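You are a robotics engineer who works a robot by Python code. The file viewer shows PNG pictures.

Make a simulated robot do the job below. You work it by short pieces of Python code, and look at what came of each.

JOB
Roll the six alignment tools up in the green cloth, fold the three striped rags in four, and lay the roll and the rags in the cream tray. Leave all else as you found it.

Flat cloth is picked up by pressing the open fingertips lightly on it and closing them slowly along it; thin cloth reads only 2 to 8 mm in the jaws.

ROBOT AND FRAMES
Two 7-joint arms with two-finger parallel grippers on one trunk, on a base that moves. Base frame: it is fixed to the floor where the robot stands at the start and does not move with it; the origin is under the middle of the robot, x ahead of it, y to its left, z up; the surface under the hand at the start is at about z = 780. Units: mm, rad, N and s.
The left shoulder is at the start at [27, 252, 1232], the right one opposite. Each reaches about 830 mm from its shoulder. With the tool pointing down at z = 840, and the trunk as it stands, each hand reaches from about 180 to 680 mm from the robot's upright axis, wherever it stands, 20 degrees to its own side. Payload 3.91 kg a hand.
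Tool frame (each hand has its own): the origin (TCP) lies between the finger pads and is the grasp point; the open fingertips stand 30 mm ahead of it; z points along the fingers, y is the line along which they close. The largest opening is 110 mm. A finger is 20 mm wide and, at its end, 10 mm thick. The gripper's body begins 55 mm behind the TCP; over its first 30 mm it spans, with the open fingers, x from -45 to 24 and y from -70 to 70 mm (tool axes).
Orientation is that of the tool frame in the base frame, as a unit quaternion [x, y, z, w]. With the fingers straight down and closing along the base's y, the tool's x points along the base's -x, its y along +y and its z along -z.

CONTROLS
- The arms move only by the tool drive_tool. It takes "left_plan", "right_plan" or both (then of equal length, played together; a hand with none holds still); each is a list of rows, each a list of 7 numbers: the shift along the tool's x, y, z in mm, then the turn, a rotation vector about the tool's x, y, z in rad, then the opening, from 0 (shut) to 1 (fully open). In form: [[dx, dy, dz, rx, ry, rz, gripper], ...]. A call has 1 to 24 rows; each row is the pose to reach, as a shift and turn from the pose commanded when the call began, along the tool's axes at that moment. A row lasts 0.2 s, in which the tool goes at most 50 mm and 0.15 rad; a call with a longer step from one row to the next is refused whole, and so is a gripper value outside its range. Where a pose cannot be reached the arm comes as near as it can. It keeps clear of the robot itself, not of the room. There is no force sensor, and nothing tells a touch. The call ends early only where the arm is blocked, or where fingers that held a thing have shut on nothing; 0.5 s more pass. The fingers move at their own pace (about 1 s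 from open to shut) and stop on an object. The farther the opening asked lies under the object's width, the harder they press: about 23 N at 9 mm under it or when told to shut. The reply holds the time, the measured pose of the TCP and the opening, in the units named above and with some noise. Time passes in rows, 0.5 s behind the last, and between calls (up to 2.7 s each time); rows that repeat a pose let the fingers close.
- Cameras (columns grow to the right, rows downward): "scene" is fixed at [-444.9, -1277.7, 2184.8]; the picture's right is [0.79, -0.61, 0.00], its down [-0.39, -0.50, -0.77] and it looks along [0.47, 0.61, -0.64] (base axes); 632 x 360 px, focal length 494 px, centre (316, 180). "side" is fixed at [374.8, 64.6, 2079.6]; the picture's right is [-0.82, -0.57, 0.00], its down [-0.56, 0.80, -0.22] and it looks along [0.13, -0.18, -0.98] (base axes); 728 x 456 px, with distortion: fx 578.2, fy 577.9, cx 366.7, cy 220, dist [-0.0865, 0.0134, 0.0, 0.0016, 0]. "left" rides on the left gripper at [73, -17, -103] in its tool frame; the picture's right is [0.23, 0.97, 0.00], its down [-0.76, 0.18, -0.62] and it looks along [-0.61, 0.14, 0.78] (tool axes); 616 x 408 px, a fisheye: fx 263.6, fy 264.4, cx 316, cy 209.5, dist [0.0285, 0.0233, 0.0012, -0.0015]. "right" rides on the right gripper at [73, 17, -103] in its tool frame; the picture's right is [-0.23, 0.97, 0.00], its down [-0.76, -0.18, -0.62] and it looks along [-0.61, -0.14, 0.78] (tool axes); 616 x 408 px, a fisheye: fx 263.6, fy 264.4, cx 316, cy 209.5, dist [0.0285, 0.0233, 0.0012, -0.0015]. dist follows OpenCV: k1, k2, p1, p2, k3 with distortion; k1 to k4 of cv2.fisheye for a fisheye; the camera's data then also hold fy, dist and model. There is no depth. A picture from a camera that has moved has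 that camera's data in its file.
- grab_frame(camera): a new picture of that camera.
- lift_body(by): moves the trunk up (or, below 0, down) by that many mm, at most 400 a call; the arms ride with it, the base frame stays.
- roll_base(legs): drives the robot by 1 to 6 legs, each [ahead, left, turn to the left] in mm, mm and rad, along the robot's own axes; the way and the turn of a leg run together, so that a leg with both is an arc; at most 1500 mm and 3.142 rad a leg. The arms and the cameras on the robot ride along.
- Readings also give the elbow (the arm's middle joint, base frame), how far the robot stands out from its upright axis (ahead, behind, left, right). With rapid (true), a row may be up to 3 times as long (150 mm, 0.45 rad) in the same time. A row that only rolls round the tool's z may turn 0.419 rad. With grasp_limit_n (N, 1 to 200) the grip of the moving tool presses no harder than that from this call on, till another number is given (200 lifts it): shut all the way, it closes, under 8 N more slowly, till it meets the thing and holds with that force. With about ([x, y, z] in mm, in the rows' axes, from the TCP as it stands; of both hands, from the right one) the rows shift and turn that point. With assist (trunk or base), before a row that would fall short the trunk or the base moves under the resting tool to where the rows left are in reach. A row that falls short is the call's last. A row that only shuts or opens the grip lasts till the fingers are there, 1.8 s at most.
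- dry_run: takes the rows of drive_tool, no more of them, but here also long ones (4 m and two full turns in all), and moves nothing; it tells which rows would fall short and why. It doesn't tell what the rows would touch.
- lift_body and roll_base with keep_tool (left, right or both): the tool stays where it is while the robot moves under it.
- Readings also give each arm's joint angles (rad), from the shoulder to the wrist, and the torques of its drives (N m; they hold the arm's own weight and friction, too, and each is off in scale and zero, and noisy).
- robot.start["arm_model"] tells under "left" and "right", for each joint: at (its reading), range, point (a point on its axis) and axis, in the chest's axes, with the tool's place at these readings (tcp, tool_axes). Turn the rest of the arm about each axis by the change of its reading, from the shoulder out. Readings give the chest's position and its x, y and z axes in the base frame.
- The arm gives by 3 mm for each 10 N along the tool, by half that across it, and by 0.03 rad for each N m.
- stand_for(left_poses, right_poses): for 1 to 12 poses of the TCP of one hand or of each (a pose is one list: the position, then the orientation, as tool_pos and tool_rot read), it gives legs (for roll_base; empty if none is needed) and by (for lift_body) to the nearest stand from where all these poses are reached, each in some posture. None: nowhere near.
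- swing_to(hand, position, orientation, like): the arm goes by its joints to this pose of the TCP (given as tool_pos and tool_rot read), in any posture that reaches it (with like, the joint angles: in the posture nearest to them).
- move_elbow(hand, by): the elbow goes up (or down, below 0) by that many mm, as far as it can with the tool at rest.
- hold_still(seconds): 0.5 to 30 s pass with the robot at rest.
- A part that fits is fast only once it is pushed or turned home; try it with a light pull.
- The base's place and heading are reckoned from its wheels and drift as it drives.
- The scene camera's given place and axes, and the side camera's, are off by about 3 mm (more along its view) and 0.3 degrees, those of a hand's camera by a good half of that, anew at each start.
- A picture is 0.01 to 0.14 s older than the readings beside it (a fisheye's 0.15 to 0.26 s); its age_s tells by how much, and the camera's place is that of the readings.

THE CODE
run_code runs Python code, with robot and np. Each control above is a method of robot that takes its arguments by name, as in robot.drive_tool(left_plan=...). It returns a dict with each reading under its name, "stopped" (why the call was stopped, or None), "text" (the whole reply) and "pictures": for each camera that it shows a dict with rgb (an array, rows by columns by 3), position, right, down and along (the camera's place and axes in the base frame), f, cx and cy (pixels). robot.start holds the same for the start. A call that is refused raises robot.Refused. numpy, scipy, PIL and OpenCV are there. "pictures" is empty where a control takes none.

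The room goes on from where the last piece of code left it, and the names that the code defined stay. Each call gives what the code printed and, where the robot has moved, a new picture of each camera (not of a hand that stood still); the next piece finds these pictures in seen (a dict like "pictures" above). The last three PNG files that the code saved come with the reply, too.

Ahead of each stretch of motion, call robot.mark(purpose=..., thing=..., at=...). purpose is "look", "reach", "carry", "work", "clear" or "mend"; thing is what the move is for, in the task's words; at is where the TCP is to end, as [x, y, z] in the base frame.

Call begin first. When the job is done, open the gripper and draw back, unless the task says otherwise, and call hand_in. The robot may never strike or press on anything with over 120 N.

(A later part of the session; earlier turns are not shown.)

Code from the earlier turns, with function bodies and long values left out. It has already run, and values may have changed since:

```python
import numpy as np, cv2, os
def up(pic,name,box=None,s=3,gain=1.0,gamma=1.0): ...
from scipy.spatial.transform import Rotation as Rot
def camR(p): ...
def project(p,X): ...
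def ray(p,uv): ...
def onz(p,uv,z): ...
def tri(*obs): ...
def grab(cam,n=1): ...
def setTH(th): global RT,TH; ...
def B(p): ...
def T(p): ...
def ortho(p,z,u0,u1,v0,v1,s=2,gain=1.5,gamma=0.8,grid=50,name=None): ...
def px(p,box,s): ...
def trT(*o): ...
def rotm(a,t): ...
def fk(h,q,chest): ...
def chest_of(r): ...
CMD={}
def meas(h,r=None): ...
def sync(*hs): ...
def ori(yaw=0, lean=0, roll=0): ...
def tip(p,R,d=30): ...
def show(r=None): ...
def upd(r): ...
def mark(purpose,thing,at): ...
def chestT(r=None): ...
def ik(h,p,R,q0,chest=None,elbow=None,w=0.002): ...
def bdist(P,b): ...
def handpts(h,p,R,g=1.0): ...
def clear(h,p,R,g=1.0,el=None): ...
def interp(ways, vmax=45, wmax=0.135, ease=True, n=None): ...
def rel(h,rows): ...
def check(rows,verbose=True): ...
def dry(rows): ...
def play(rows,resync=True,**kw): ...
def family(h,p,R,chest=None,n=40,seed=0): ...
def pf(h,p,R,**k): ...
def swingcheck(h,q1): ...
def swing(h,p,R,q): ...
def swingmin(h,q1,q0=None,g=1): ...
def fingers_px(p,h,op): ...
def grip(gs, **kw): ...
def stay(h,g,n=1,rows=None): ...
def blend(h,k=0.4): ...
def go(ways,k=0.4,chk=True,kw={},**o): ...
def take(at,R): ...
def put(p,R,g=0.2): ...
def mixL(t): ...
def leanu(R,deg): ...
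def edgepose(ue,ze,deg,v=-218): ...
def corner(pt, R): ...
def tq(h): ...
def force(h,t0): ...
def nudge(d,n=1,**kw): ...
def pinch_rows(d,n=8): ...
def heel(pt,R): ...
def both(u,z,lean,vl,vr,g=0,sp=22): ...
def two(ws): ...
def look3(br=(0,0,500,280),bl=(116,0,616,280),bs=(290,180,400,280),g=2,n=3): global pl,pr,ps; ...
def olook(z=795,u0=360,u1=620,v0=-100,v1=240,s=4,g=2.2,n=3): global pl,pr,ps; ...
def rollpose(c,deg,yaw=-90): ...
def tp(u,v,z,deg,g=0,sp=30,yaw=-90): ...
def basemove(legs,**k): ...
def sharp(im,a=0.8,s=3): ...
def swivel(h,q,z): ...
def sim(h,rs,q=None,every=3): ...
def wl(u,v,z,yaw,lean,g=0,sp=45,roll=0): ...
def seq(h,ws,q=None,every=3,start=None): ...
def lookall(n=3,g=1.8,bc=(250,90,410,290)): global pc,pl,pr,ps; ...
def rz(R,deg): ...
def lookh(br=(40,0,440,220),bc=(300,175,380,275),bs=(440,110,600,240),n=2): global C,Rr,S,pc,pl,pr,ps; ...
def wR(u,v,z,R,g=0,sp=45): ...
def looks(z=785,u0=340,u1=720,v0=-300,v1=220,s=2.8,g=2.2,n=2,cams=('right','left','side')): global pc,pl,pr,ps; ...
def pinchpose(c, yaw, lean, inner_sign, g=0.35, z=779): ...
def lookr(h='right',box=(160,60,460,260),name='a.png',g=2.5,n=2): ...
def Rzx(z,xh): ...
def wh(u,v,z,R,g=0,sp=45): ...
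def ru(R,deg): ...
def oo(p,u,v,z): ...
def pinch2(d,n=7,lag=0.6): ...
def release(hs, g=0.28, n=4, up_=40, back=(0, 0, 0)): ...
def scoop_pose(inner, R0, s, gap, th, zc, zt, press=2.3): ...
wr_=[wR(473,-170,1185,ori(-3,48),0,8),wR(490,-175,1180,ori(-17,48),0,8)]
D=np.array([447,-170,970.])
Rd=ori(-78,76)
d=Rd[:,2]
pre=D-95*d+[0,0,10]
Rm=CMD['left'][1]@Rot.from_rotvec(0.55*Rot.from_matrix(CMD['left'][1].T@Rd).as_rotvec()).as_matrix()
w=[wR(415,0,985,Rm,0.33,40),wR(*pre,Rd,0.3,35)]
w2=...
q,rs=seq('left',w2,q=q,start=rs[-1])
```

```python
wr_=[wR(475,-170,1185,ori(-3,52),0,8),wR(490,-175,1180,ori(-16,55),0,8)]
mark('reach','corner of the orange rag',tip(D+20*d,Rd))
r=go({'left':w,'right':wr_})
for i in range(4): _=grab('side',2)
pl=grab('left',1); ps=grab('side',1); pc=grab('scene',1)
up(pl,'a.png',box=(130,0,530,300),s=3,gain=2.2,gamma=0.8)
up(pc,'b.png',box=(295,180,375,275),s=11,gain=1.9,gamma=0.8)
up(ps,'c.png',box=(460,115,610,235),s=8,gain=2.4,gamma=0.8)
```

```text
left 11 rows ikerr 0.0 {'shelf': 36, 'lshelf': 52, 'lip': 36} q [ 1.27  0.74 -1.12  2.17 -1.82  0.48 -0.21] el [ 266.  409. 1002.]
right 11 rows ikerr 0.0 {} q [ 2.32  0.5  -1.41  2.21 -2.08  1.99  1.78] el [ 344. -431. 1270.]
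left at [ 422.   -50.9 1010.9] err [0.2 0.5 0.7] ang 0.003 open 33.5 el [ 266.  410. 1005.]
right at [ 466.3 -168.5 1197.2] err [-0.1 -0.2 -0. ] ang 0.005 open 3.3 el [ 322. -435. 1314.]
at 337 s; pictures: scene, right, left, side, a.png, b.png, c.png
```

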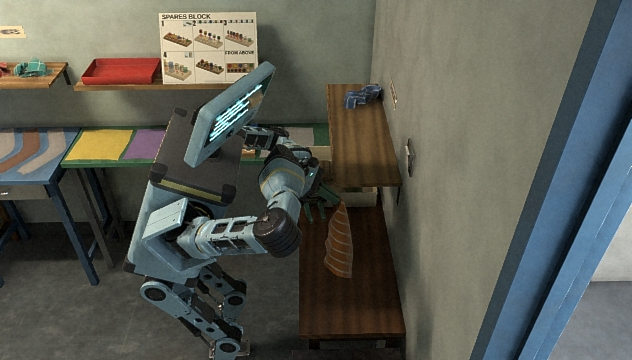

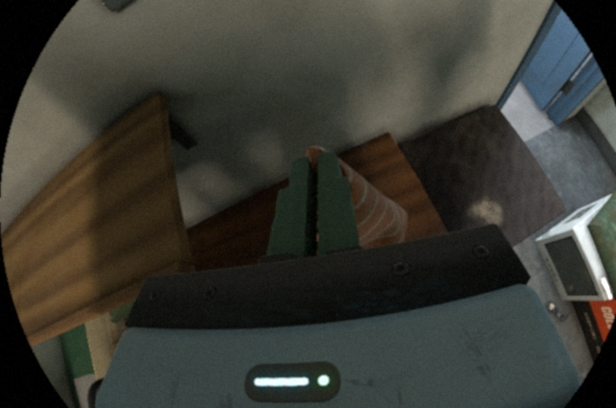

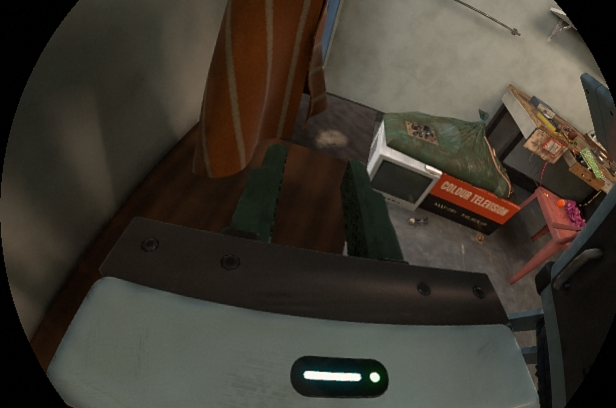

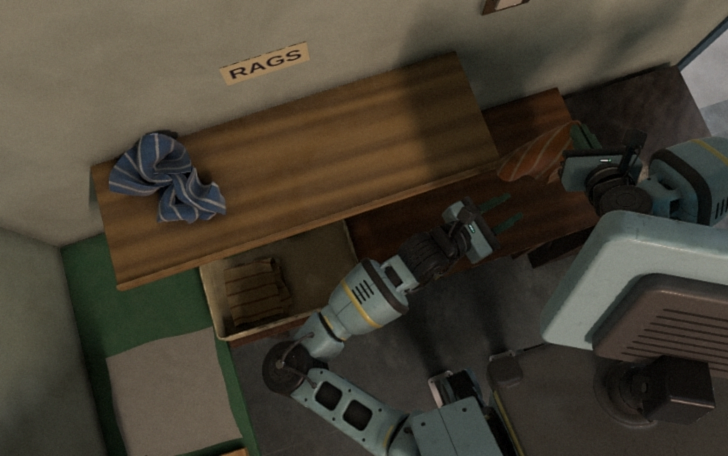

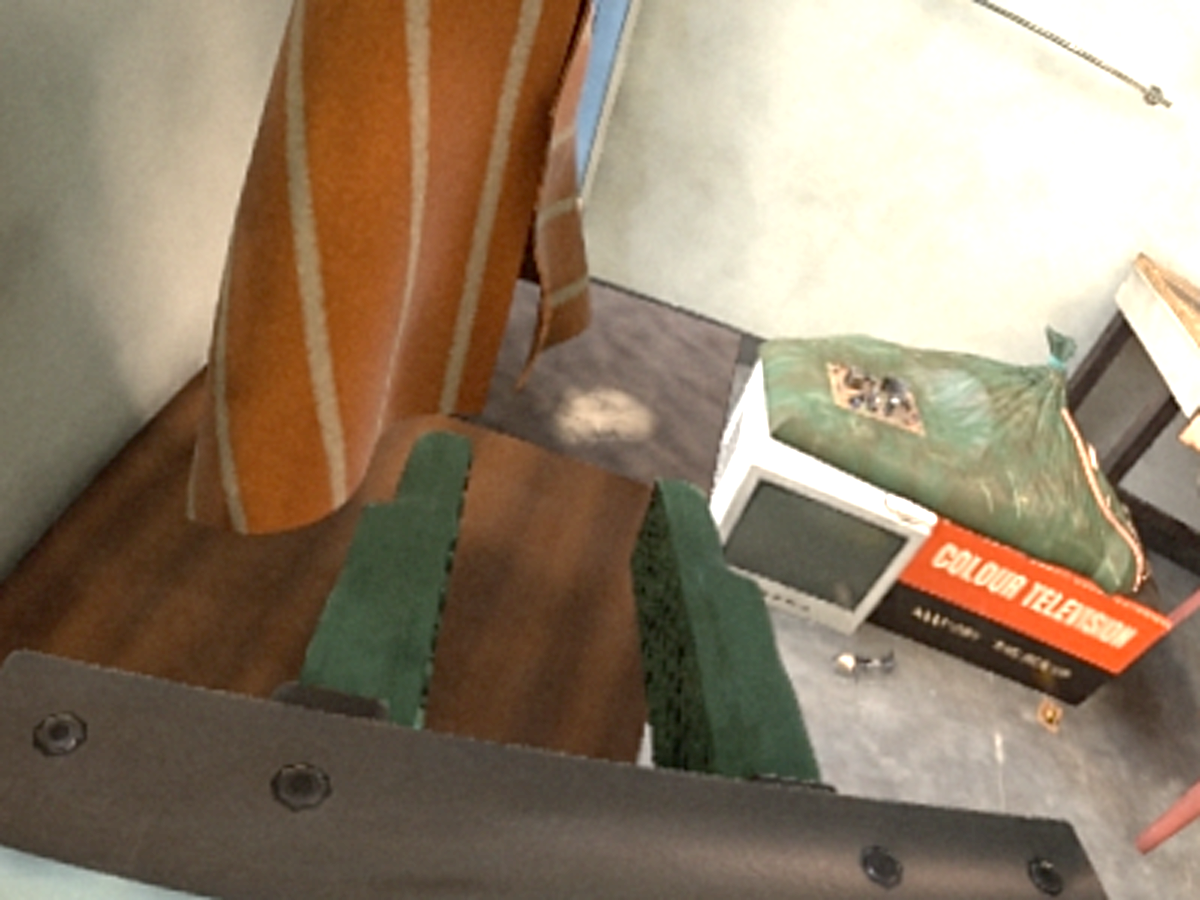

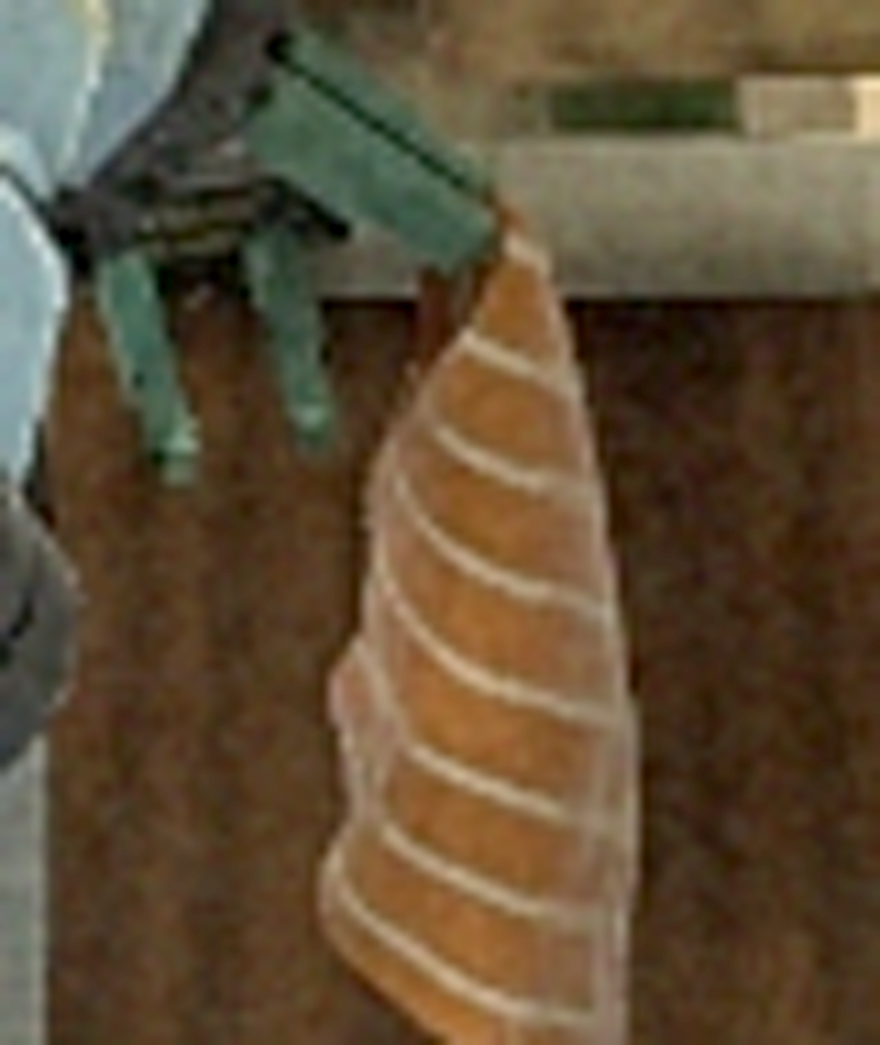

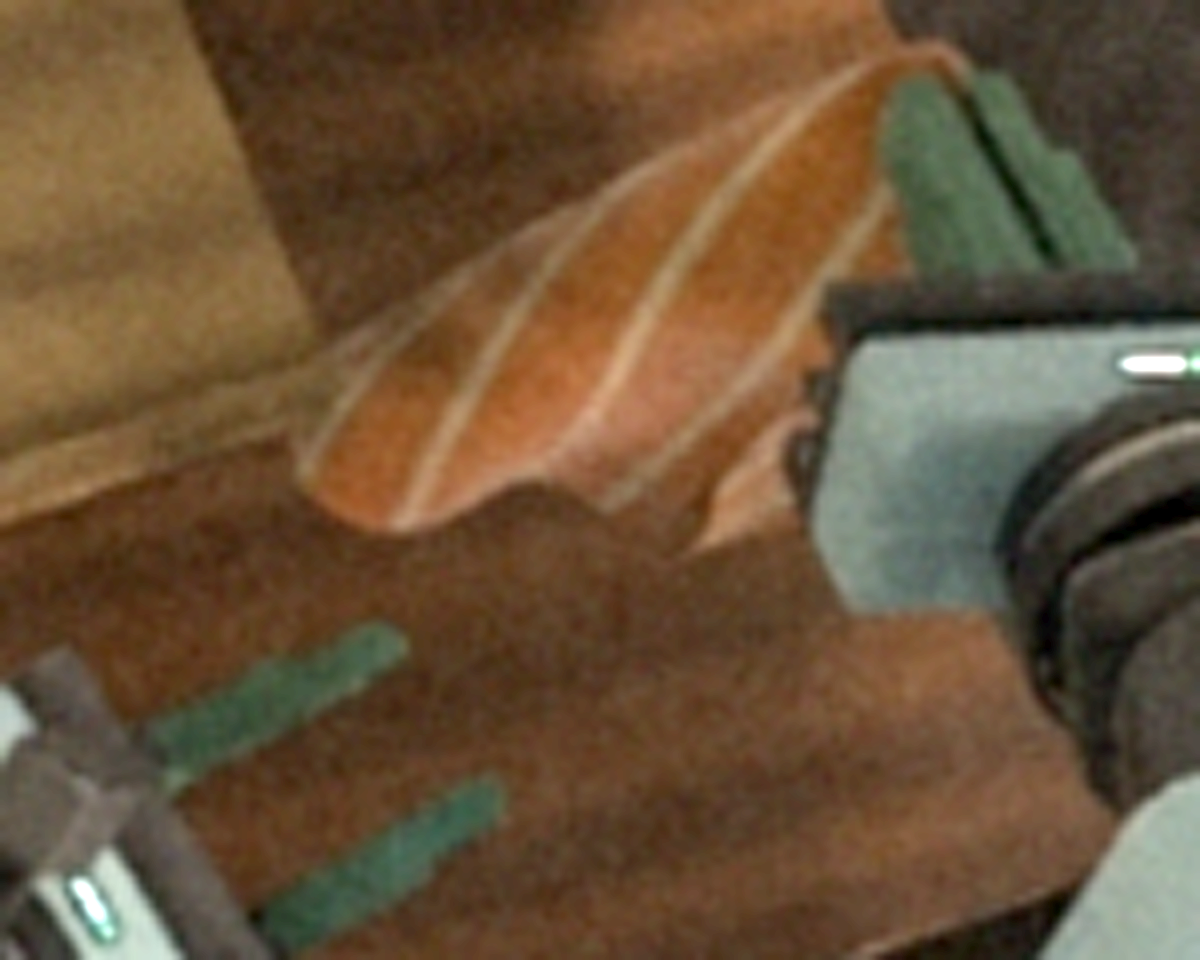

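```python
for i in range(3): _=grab('side',2)
pl=grab('left',2); ps=grab('side',3); pc=grab('scene',3)
up(pl,'a.png',box=(250,20,370,160),s=8,gain=2.2,gamma=0.8)
up(pc,'b.png',box=(310,225,360,285),s=17,gain=2.1,gamma=0.8)
up(ps,'c.png',box=(520,150,575,195),s=20,gain=2.8,gamma=0.8)
```

```text
at 337 s; pictures: a.png, b.png, c.png
```

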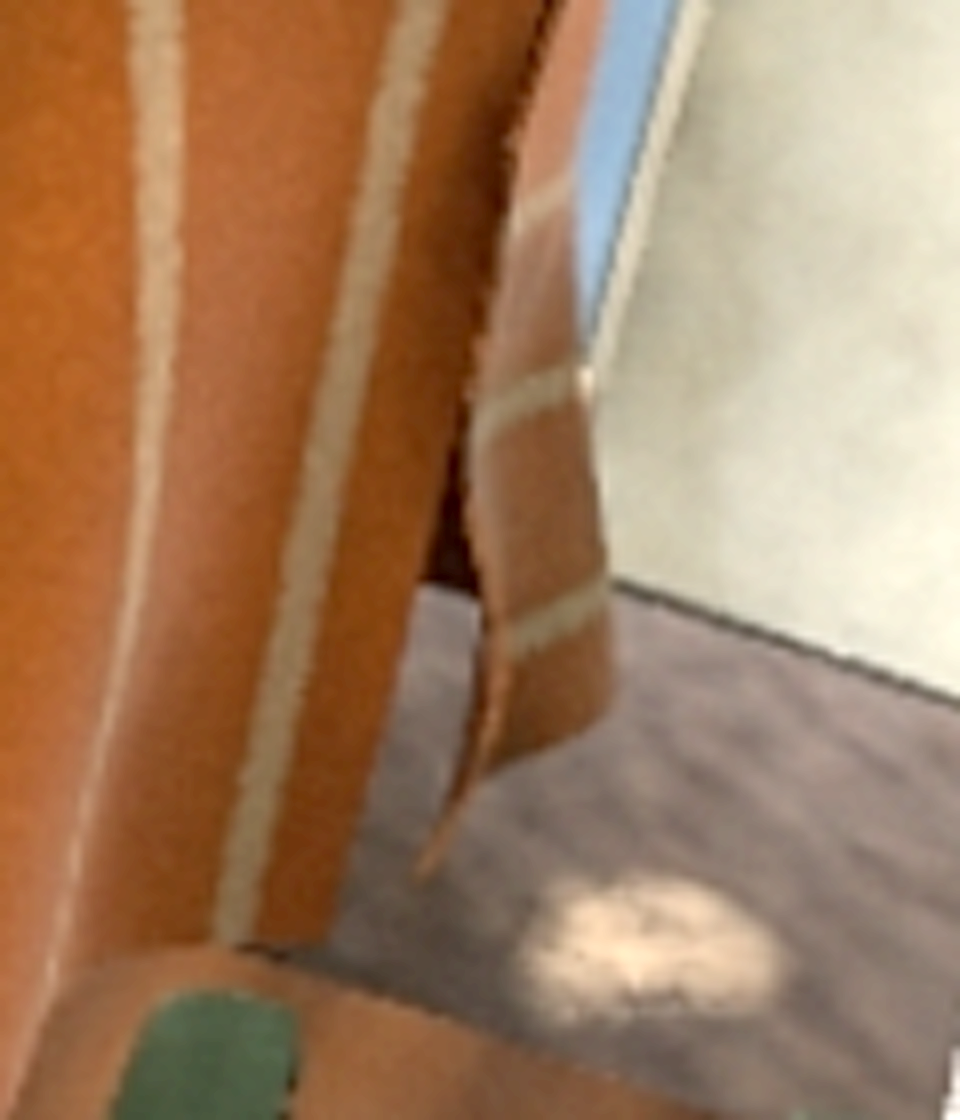

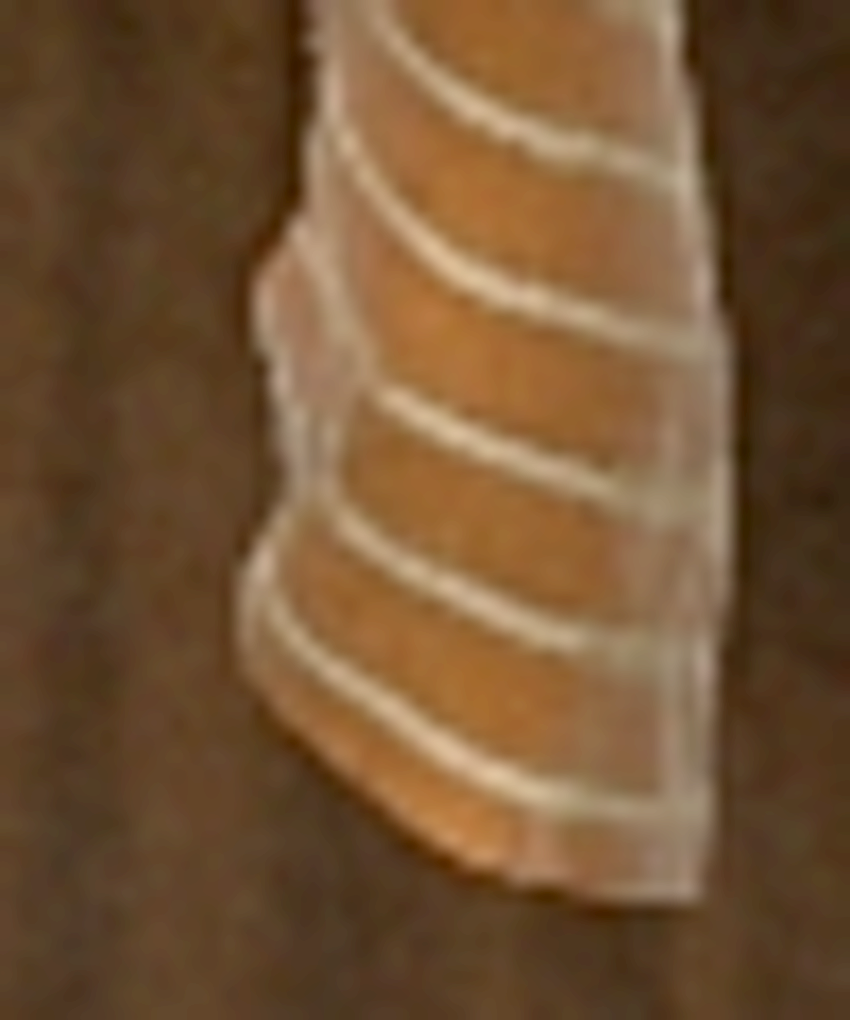

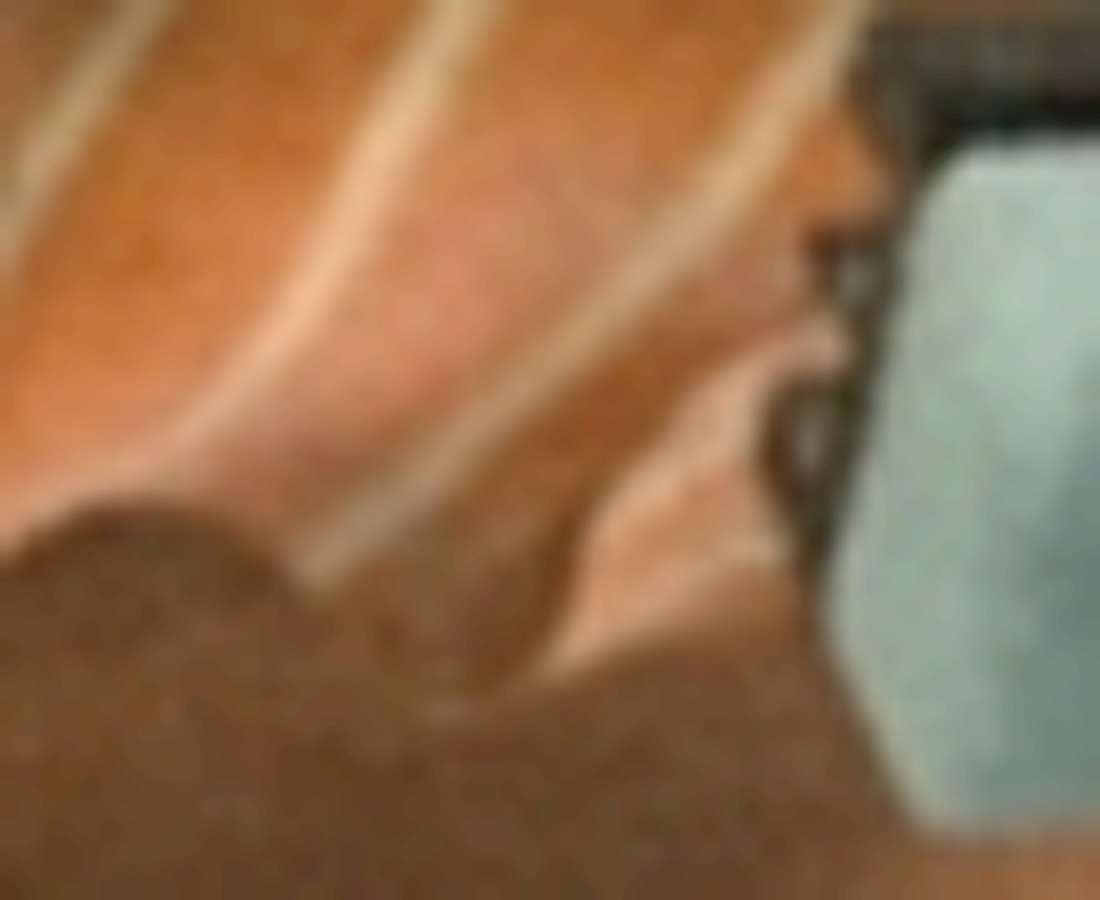

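```python
a=px(pl,(250,20,370,160),8); b=px(pc,(310,225,360,285),17); c=px(ps,(520,150,575,195),20)
print('D l+s',trT(a(416,882),c(425,712)))
print('D l+c',trT(a(416,882),b(255,290)))
print('D all',trT(a(416,882),c(425,712),b(258,290)))
print('s1 end',trT(a(498,660),c(545,670)),trT(a(498,660),b(275,360)))
print('s2 end',trT(a(472,440),c(595,535)),trT(a(472,440),b(300,230)))
print('C stripe',trT(a(232,943),c(312,585)))
print('C',trT(a(328,945),c(400,660)))
print('fold', trT(a(40,1040),c(150,470)))
print('bulge',trT(a(615,700),b(240,630)))
print(T(pl['position']))
```

```text
D l+s (array([ 457.6, -158.5,  969. ]), [[-2.7, -1.2], [0.5, 1.2]])
D l+c (array([ 452.9, -147.4,  976.7]), [[0.2, 0.1], [0.1, -0.0]])
D all (array([ 455. , -151.1,  978.2]), [[-0.5, -4.4], [-1.0, 2.2], [0.5, 0.5]])
s1 end (array([ 453.8, -160.1,  998. ]), [[-1.7, -0.7], [0.3, 0.7]]) (array([ 455.3, -177. ,  988.3]), [[-0.3, -0.1], [-0.1, 0.0]])
s2 end (array([ 461.4, -161. , 1020.3]), [[-1.3, -0.5], [0.3, 0.5]]) (array([ 461. , -169.3, 1016.5]), [[1.0, 0.4], [0.3, -0.1]])
C stripe (array([ 477.4, -159.8,  951. ]), [[-2.3, -0.7], [0.5, 1.0]])
C (array([ 467.1, -165.2,  951.1]), [[-2.2, -0.9], [0.5, 1.0]])
fold (array([ 499.3, -157.1,  928.4]), [[-1.8, -0.3], [0.5, 0.7]])
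bulge (array([ 446.5, -222.6,  962.5]), [[-1.1, -0.4], [-0.4, 0.0]])
[ 422.17792117   32.94211409 1106.6       ]
at 337 s; pictures: none, as the robot has not moved
```

```python
Rd=ori(-86,77); d=Rd[:,2]
w=[wR(444,-115,1001,ori(-84,77),0.26,25),wR(447,-143,995,Rd,0.24,18)]
r=go({'left':w},k=0.5)
pl=grab('left',2); ps=grab('side',3); pc=grab('scene',3)
up(pl,'a.png',box=(230,40,410,230),s=6,gain=2.2,gamma=0.8)
up(pc,'b.png',box=(305,205,365,275),s=15,gain=2.1,gamma=0.8)
up(ps,'c.png',box=(510,145,580,200),s=16,gain=2.8,gamma=0.8)
```

```text
left 5 rows ikerr 0.0 {'shelf': 7, 'lip': 7} q [ 1.32  0.51 -1.14  1.92 -1.53  0.54 -0.56] el [303. 346. 989.]
left at [ 445.  -114.1 1002. ] err [ 0.1 -0.3  0.3] ang 0.003 open 26.6 el [305. 348. 993.]
at 339 s; pictures: scene, left, side, a.png, b.png, c.png
```

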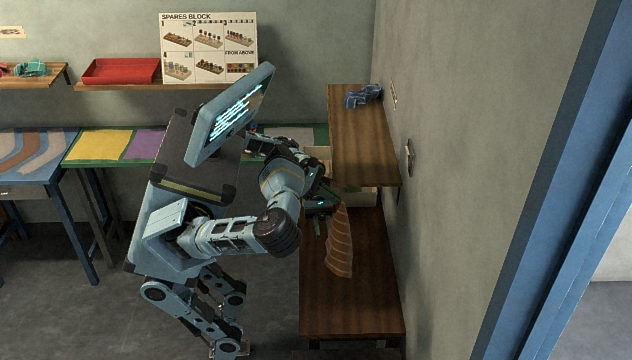

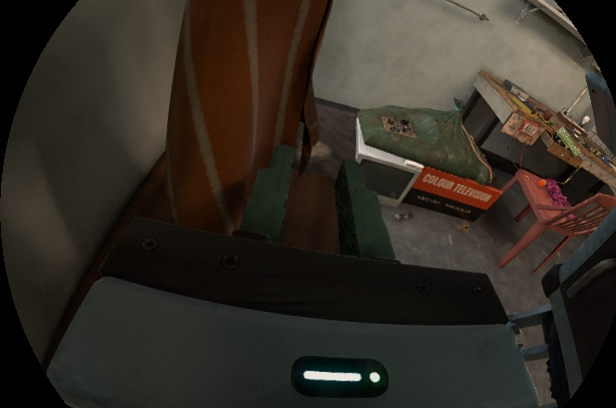

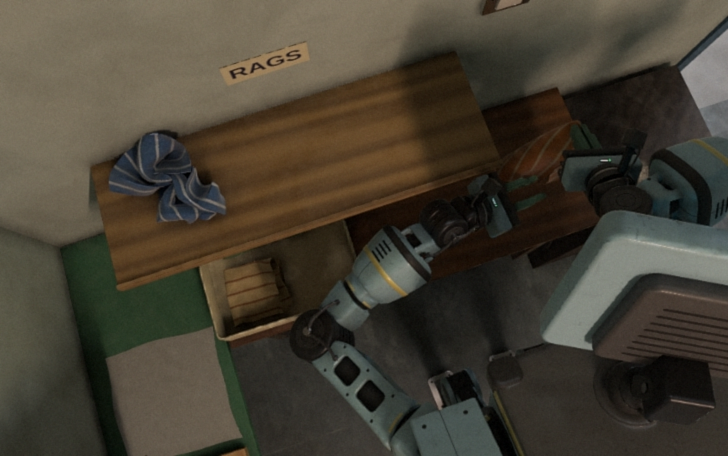

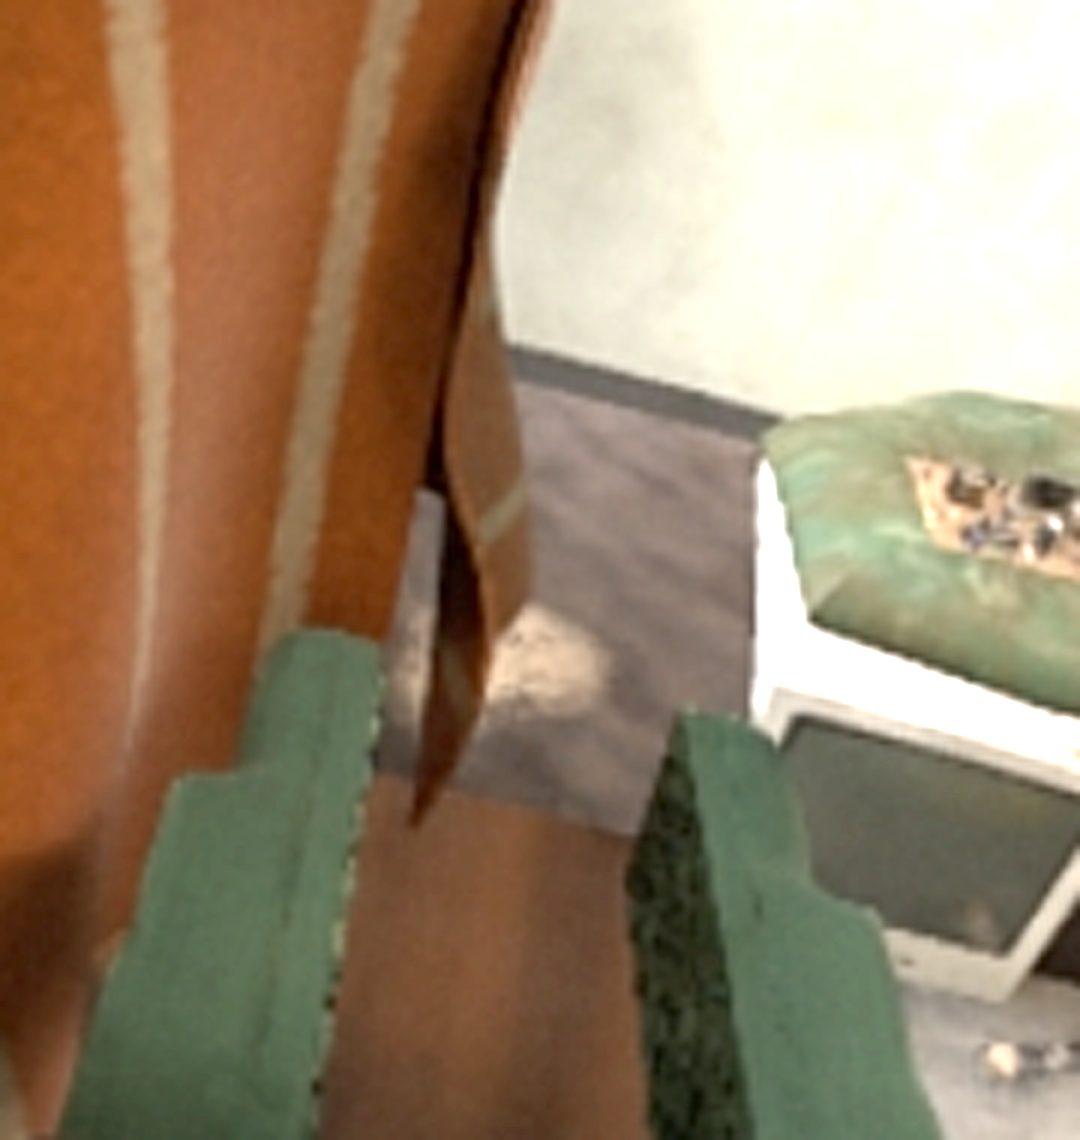

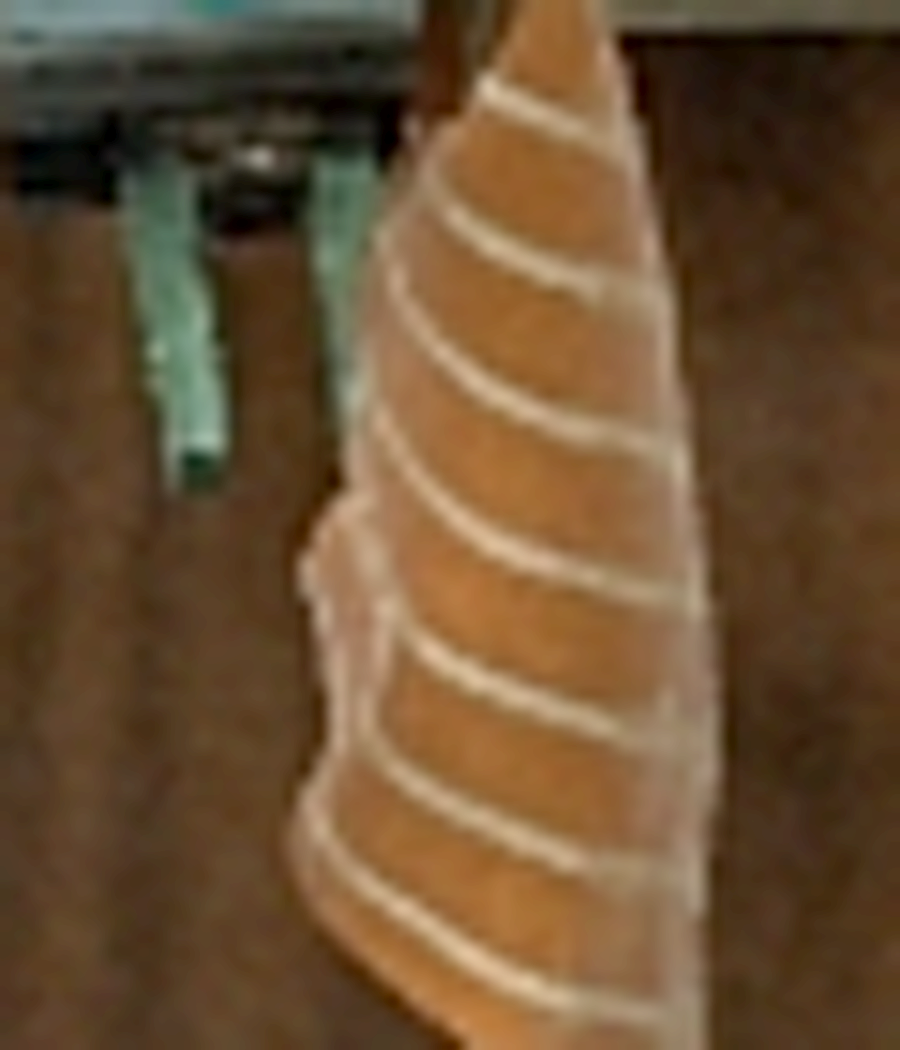

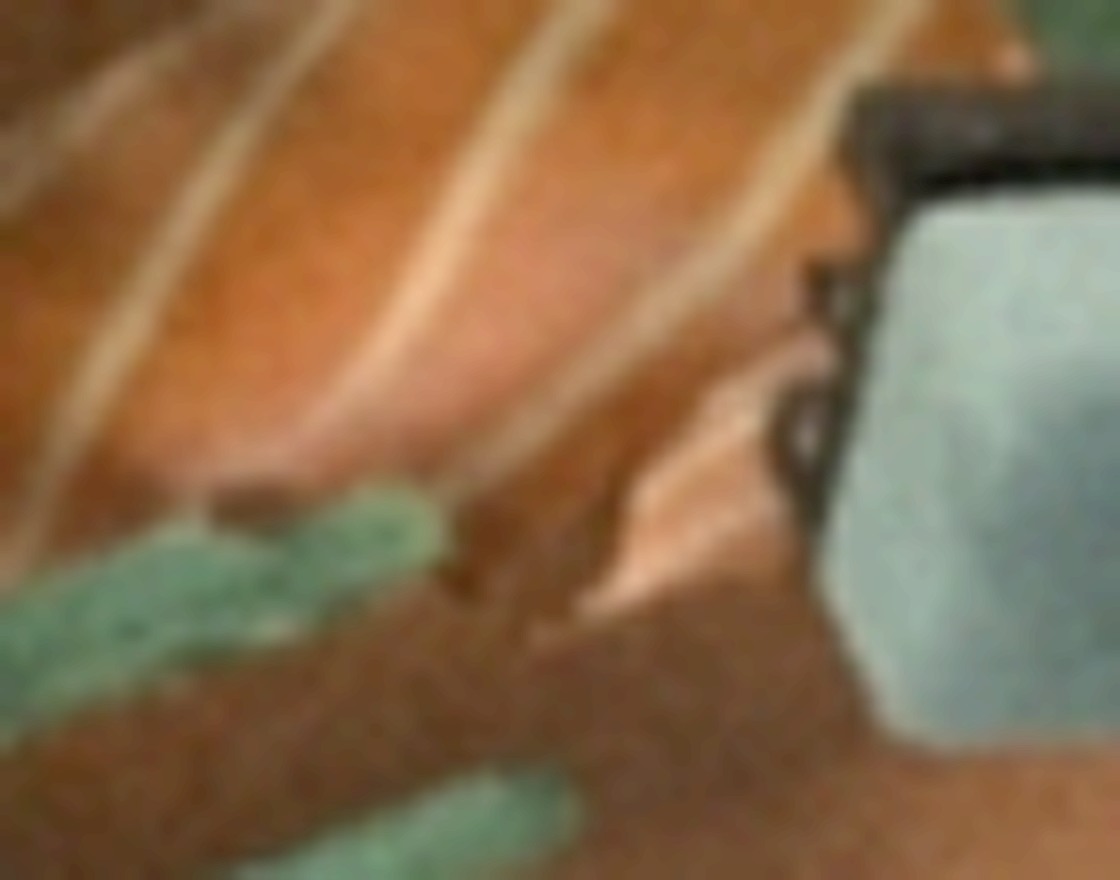

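```python
a2=px(pl,(230,40,410,230),6)
p,R=meas('left')
for nm,u1,u2 in [('D',(416,882),(412,828)),('s1',(498,660),(484,690)),('s2',(472,440),(447,440))]:
    X,rr=trT(a(*u1),a2(*u2)); print(nm,X,rr,((X-p)@R).round(1))
c2=px(ps,(510,145,580,200),16)
X,rr=trT(a2(412,828),c2(532,640)); print(X,rr,((X-p)@R).round(1))
X,rr=trT(a2(484,690),c2(600,603)); print(X,rr,((X-p)@R).round(1))
# C edge points for assumed depths
for zt in (50,60,70):
    o=T(pl['position']); dd=T(pl['position']+ray(*a2(395,590)))-o; s=(zt-((o-p)@R)[2])/(dd@R)[2]; print('C edge',((o+s*dd-p)@R).round(1))
print('fingertip in side',trT(a2(378,645),c2(445,540)))
```

```text
D [ 455.8 -161.4  966.3] [[-0.3, 0.1], [0.4, -0.2]] [-24.1  -7.3  54.7]
s1 [ 451.2 -142.2 1006.2] [[-2.6, 1.2], [3.4, -1.9]] [10.5 -4.1 26.8]
s2 [ 461.  -160.  1019.7] [[-1.4, 0.9], [1.8, -1.4]] [ 27.7 -12.6  41.8]
[ 458.3 -163.2  965.6] [[-2.9, -2.1], [0.0, 1.3]] [-24.3  -9.6  56.8]
[ 455.2 -163.9  988.3] [[-4.2, -3.0], [0.1, 1.7]] [-2.1 -6.5 52.2]
C edge [  6.8 -15.1  50. ]
C edge [  2.5 -14.9  60. ]
C edge [ -1.8 -14.8  70. ]
fingertip in side (array([ 465.6, -141.4, 1008. ]), [[-4.4, -2.4], [0.2, 1.4]])
at 339 s; pictures: none, as the robot has not moved
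```

```python
p0,R0_=CMD['left']; pm,_=meas('left')
def tl(x,y,z): return pm+R0_@np.array([x,y,z],float)
rows=[(tl(-4,1.2,9),R0_,0.24),(tl(-8,1.5,22),R0_,0.24),(tl(-9,1.5,35),R0_,0.24),(tl(-9,1.5,44),R0_,0.24),(tl(-9,1,44),R0_,0.16),(tl(-9,-1.5,44),R0_,0.08),(tl(-9,-3.5,44),R0_,0.0),(tl(-9,-4,44),R0_,0.0)]
check({'left':rows})
r=play({'left':rows},resync=False)
pl=grab('left',2); ps=grab('side',2); pc=grab('scene',2)
up(pl,'a.png',box=(230,40,410,230),s=6,gain=2.2,gamma=0.8)
up(ps,'c.png',box=(510,145,580,200),s=16,gain=2.8,gamma=0.8)
```

```text
left 8 rows ikerr 0.0 {'shelf': 10, 'lip': 10} q [ 1.33  0.4  -1.2   1.81 -1.58  0.49 -0.56] el [316. 310. 983.]
left at [ 452.5 -154.8  983.8] err [ 0.6 -0.2  0.4] ang 0.002 open 2.0 el [316. 310. 985.]
at 343 s; pictures: scene, left, side, a.png, c.png
```

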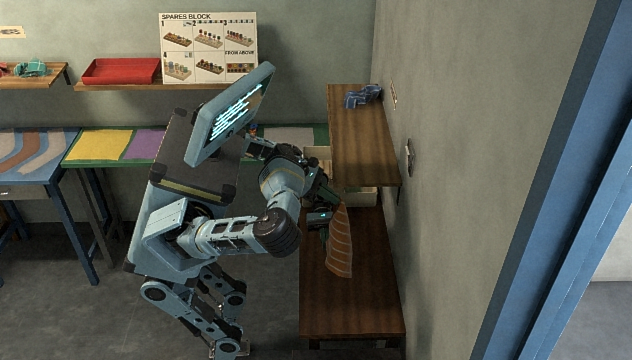

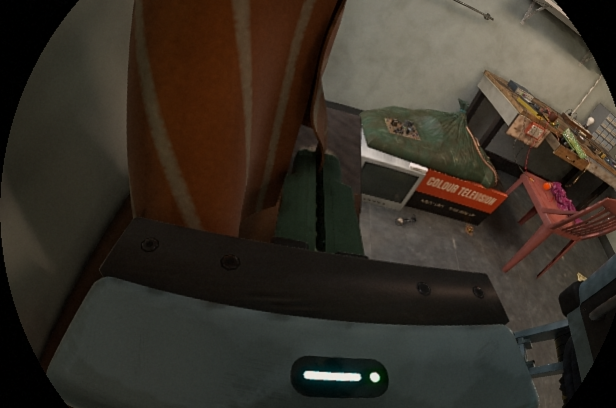

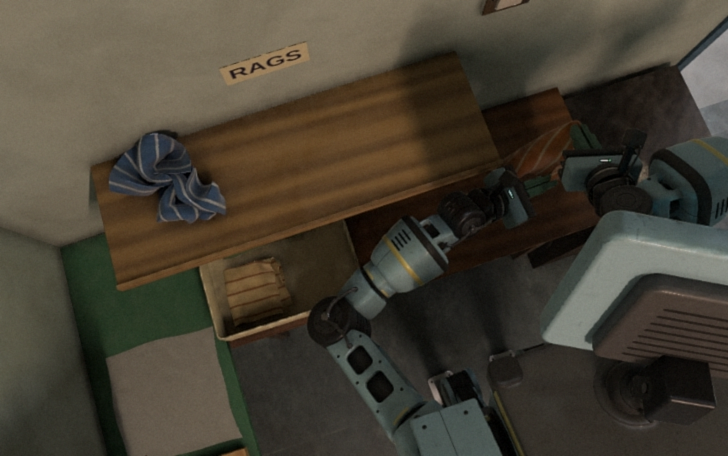

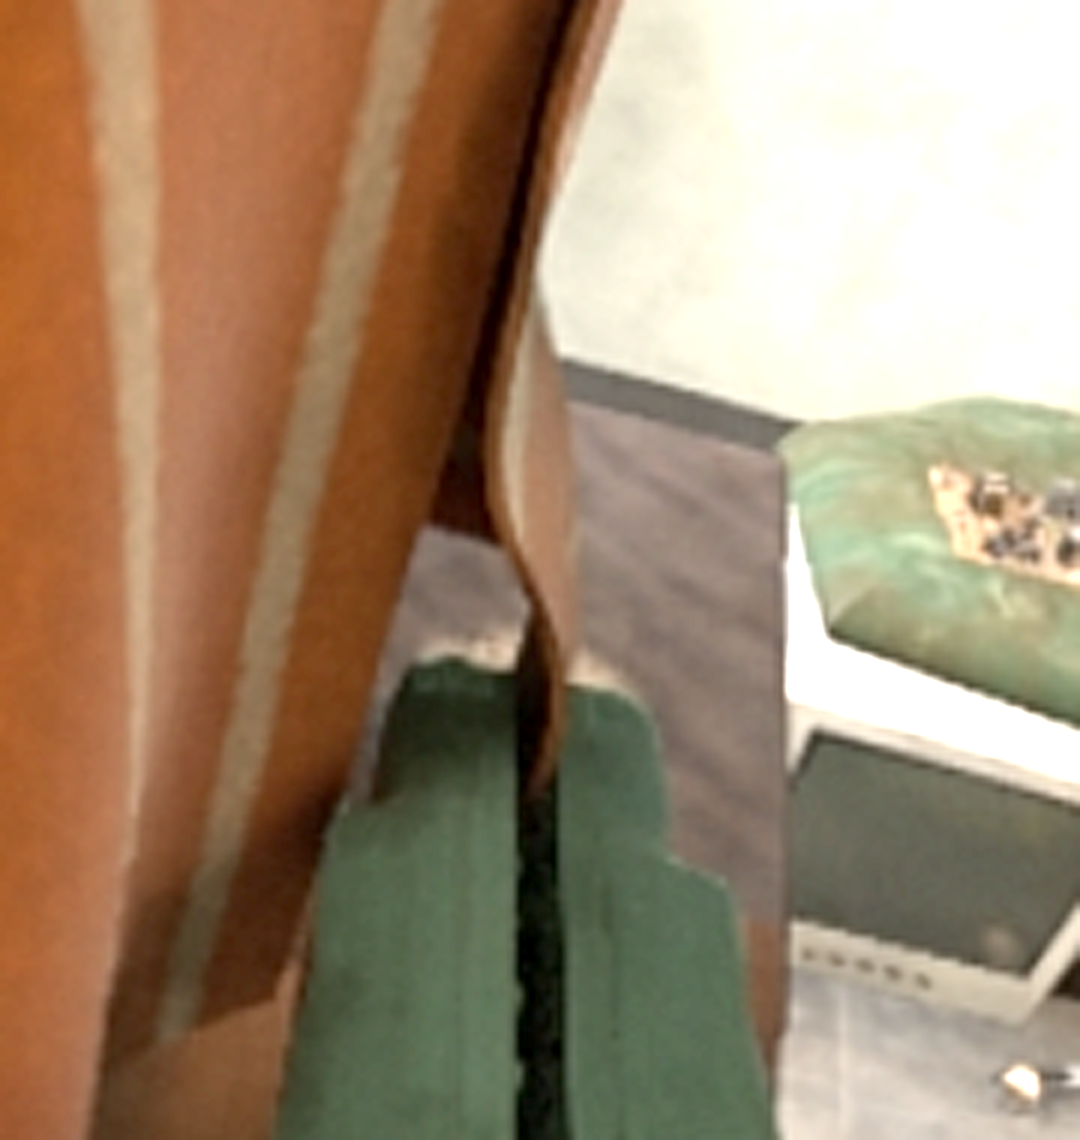

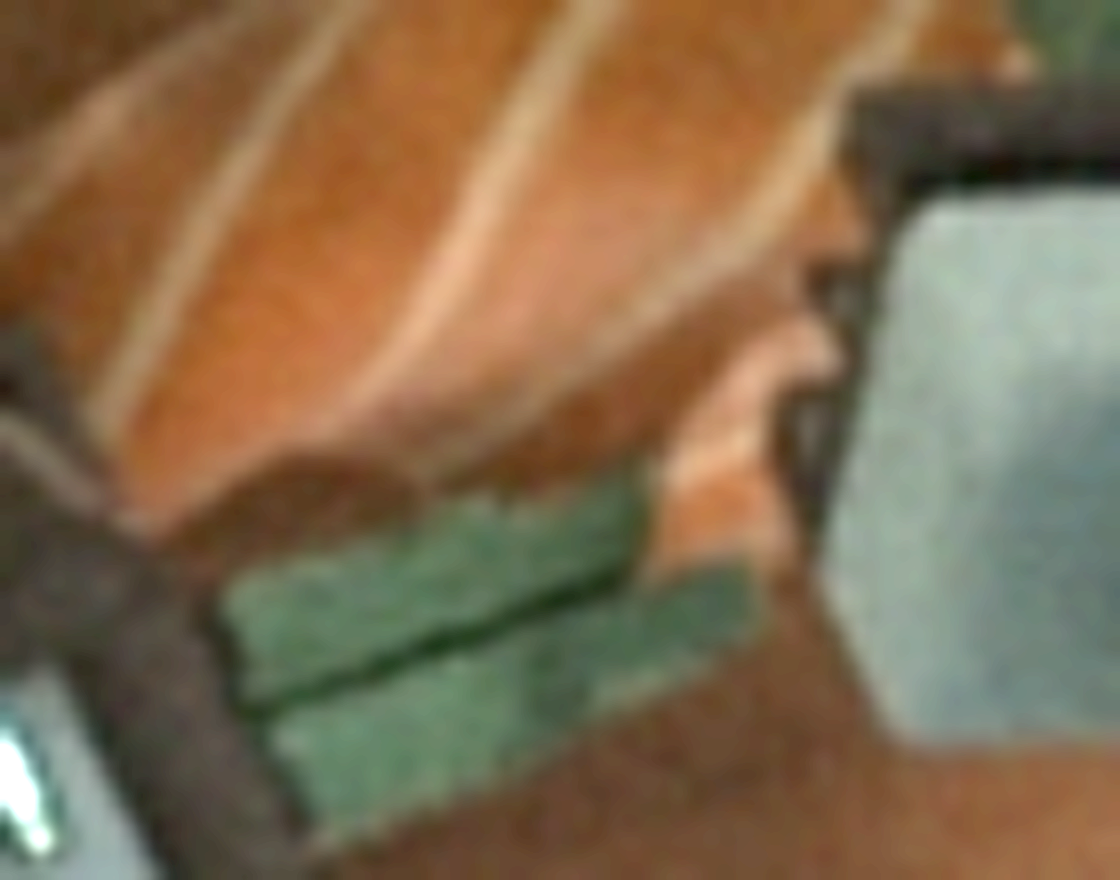

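```python
def tips(h): p,R=CMD[h]; return p+30*R[:,2]
print(tips('left'),tips('right'))
RL=lambda lean,tw: leanu(ori(-90,lean),tw)
RR=lambda lean,tw: leanu(ori(90,lean),tw)
WL=[];WR=[]
for f,Rl_,Rr_ in [(0.3,ori(-88,58),ori(14,48)),(0.65,RL(33,8),ori(48,38)),(1,RL(10,14),RR(22,14))]:
    ph=np.pi/2*f; L=205+13*f; mid=np.array([472,-180,1078])*(1-f)+np.array([378,-148,1052])*f; mid[0]-=12*np.sin(np.pi*f)
    e=np.array([0.17*(1-f),-np.sin(ph),np.cos(ph)]); e/=np.linalg.norm(e)
    WL.append(wR(*(mid-L/2*e),Rl_,0,25)); WR.append(wR(*(mid+L/2*e),Rr_,0,25))
rows=interp({'left':WL,'right':WR})
print([round(np.linalg.norm((a[0]+30*a[1][:,2])-(b[0]+30*b[1][:,2]))) for a,b in zip(rows['left'],rows['right'])])
ql=sim('left',rows['left']); qr=sim('right',rows['right'])
path=[(325,915,8),(420,880,14),(595,843,28),(525,858,28),(460,830,30),(440,797,32)]
q,_=seq('left',[wR(u,-39,z,RL(10,t),0,35) for u,z,t in path],q=ql,start=rows['left'][-1])
q,_=seq('right',[wR(u,-257,z,RR(20,t),0,35) for u,z,t in path],q=qr,start=rows['right'][-1])
```

```text
[ 454.01898313 -183.74817881  976.62636841] [ 490.0026094  -175.07557605 1180.03793495]
[206, 206, 206, 207, 210, 211, 213, 214, 214, 212, 211, 211, 212, 214, 217, 218]
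   0 [ 448. -147.  984.] [ 1.36  0.43 -1.23  1.83 -1.6   0.51 -0.51] [318. 318. 992.] 0.0
   3 [ 425. -105.  991.] [ 1.5   0.54 -1.27  1.99 -1.7   0.72 -0.26] [ 327.  351. 1035.] 0.0
   6 [ 404.  -71. 1009.] [ 1.67  0.58 -1.31  2.12 -1.75  0.99 -0.09] [ 340.  362. 1084.] 0.0
   9 [ 388.  -49. 1035.] [ 1.86  0.53 -1.34  2.19 -1.74  1.25  0.05] [ 357.  350. 1136.] 0.0
   12 [ 377.  -38. 1060.] [ 2.01  0.45 -1.36  2.2  -1.68  1.45  0.16] [ 369.  325. 1182.] 0.0
   15 [ 371.  -34. 1081.] [ 2.12  0.38 -1.37  2.17 -1.61  1.59  0.21] [ 374.  300. 1215.] 0.0
  min {'shelf': 14, 'lip': 14}
   0 [ 461. -176. 1196.] [ 2.48  0.57 -1.57  2.26 -1.98  1.79  1.8 ] [ 315. -452. 1309.] 0.0
   3 [ 430. -216. 1186.] [ 2.44  0.92 -1.47  2.43 -1.88  1.48  1.38] [ 256. -544. 1269.] 0.0
   6 [ 408. -249. 1164.] [ 2.36  1.19 -1.42  2.43 -1.61  1.22  0.79] [ 192. -597. 1226.] 0.0
   9 [ 391. -265. 1135.] [ 2.28  1.29 -1.43  2.38 -1.36  1.18  0.24] [ 168. -610. 1206.] 0.0
   12 [ 379. -267. 1105.] [ 2.23  1.28 -1.45  2.37 -1.3   1.23 -0.17] [ 173. -609. 1200.] 0.0
   15 [ 371. -268. 1079.] [ 2.2   1.26 -1.48  2.4  -1.37  1.27 -0.45] [ 181. -606. 1197.] 0.0
  min {}
   0 [ 357.  -34. 1062.] [ 2.08  0.37 -1.4   2.21 -1.63  1.57  0.26] [ 375.  300. 1205.] 0.0
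   3 [321. -34. 963.] [ 1.91  0.37 -1.57  2.3  -1.84  1.49  0.36] [ 377.  297. 1142.] 0.0
   6 [380. -34. 917.] [ 1.85  0.39 -1.66  2.15 -1.99  1.39  0.21] [ 372.  306. 1122.] 0.0
   9 [499. -34. 887.] [ 1.83  0.37 -1.71  1.82 -2.12  1.22 -0.04] [ 373.  298. 1114.] 0.0
   12 [581. -34. 869.] [ 1.81  0.3  -1.73  1.54 -2.2   1.07 -0.17] [ 377.  276. 1105.] 0.0
   15 [484. -34. 878.] [ 1.8   0.38 -1.76  1.92 -2.34  1.25  0.1 ] [ 370.  301. 1103.] 0.0
   18 [424. -34. 822.] [ 1.66  0.36 -1.87  2.04 -2.63  1.33  0.29] [ 359.  296. 1058.] 0.0
  min {'shelf': 13, 'table': 50, 'lip': 13, 'tips': 10}
   0 [ 358. -268. 1061.] [ 2.17  1.28 -1.5   2.45 -1.4   1.25 -0.43] [ 175. -608. 1192.] 0.0
   3 [ 322. -267.  962.] [ 2.74  1.12 -2.55  2.49 -1.58  0.79 -0.39] [ 188. -590. 1259.] 13.6
   6 [ 380. -267.  916.] [ 2.53  1.02 -2.51  2.36 -1.8   0.66 -0.3 ] [ 228. -573. 1245.] 0.0
   9 [ 499. -267.  886.] [ 2.35  0.84 -2.43  1.99 -1.82  0.47 -0.39] [ 284. -532. 1232.] 0.0
   12 [ 582. -267.  868.] [ 2.24  0.71 -2.39  1.71 -1.79  0.34 -0.49] [ 317. -499. 1212.] 0.0
   15 [ 484. -267.  877.] [ 2.21  0.96 -2.3   2.1  -2.26  0.56 -0.15] [ 263. -558. 1194.] 0.0
   18 [ 425. -267.  821.] [ 1.91  1.06 -2.2   2.22 -2.76  0.65  0.1 ] [ 236. -577. 1136.] 0.0
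  min {'table': 38, 'tips': 9}
at 343 s; pictures: none, as the robot has not moved
```

```python
WR[-1]=wR(378,-257,1052,RR(16,10),0,25)
mark('work','orange striped rag',WL[-1][0])
r=go({'left':WL,'right':WR})
for i in range(2): _=grab('side',2)
pl=grab('left',1); ps=grab('side',1); pc=grab('scene',1); pr=grab('right',1)
up(pl,'a.png',box=(100,0,520,300),s=2.8,gain=2.2,gamma=0.8)
up(pr,'b.png',box=(100,0,520,300),s=2.8,gain=2.2,gamma=0.8)
up(pc,'c.png',box=(250,160,370,320),s=7,gain=1.9,gamma=0.8)
```

```text
left 16 rows ikerr 0.0 {'shelf': 14, 'lip': 14} q [ 2.12  0.38 -1.37  2.17 -1.61  1.59  0.21] el [ 374.  300. 1215.]
right 16 rows ikerr 0.0 {} q [ 2.23  1.16 -1.49  2.35 -1.35  1.39 -0.38] el [ 209. -592. 1208.]
left at [ 370.9  -33.2 1080.5] err [ 0.1  0.6 -0.2] ang 0.005 open 2.0 el [ 372.  302. 1216.]
right at [ 373.  -264.4 1080.2] err [ 0.   0.9 -0.2] ang 0.005 open 2.9 el [ 210. -590. 1208.]
at 348 s; pictures: scene, right, left, side, a.png, b.png, c.png
```

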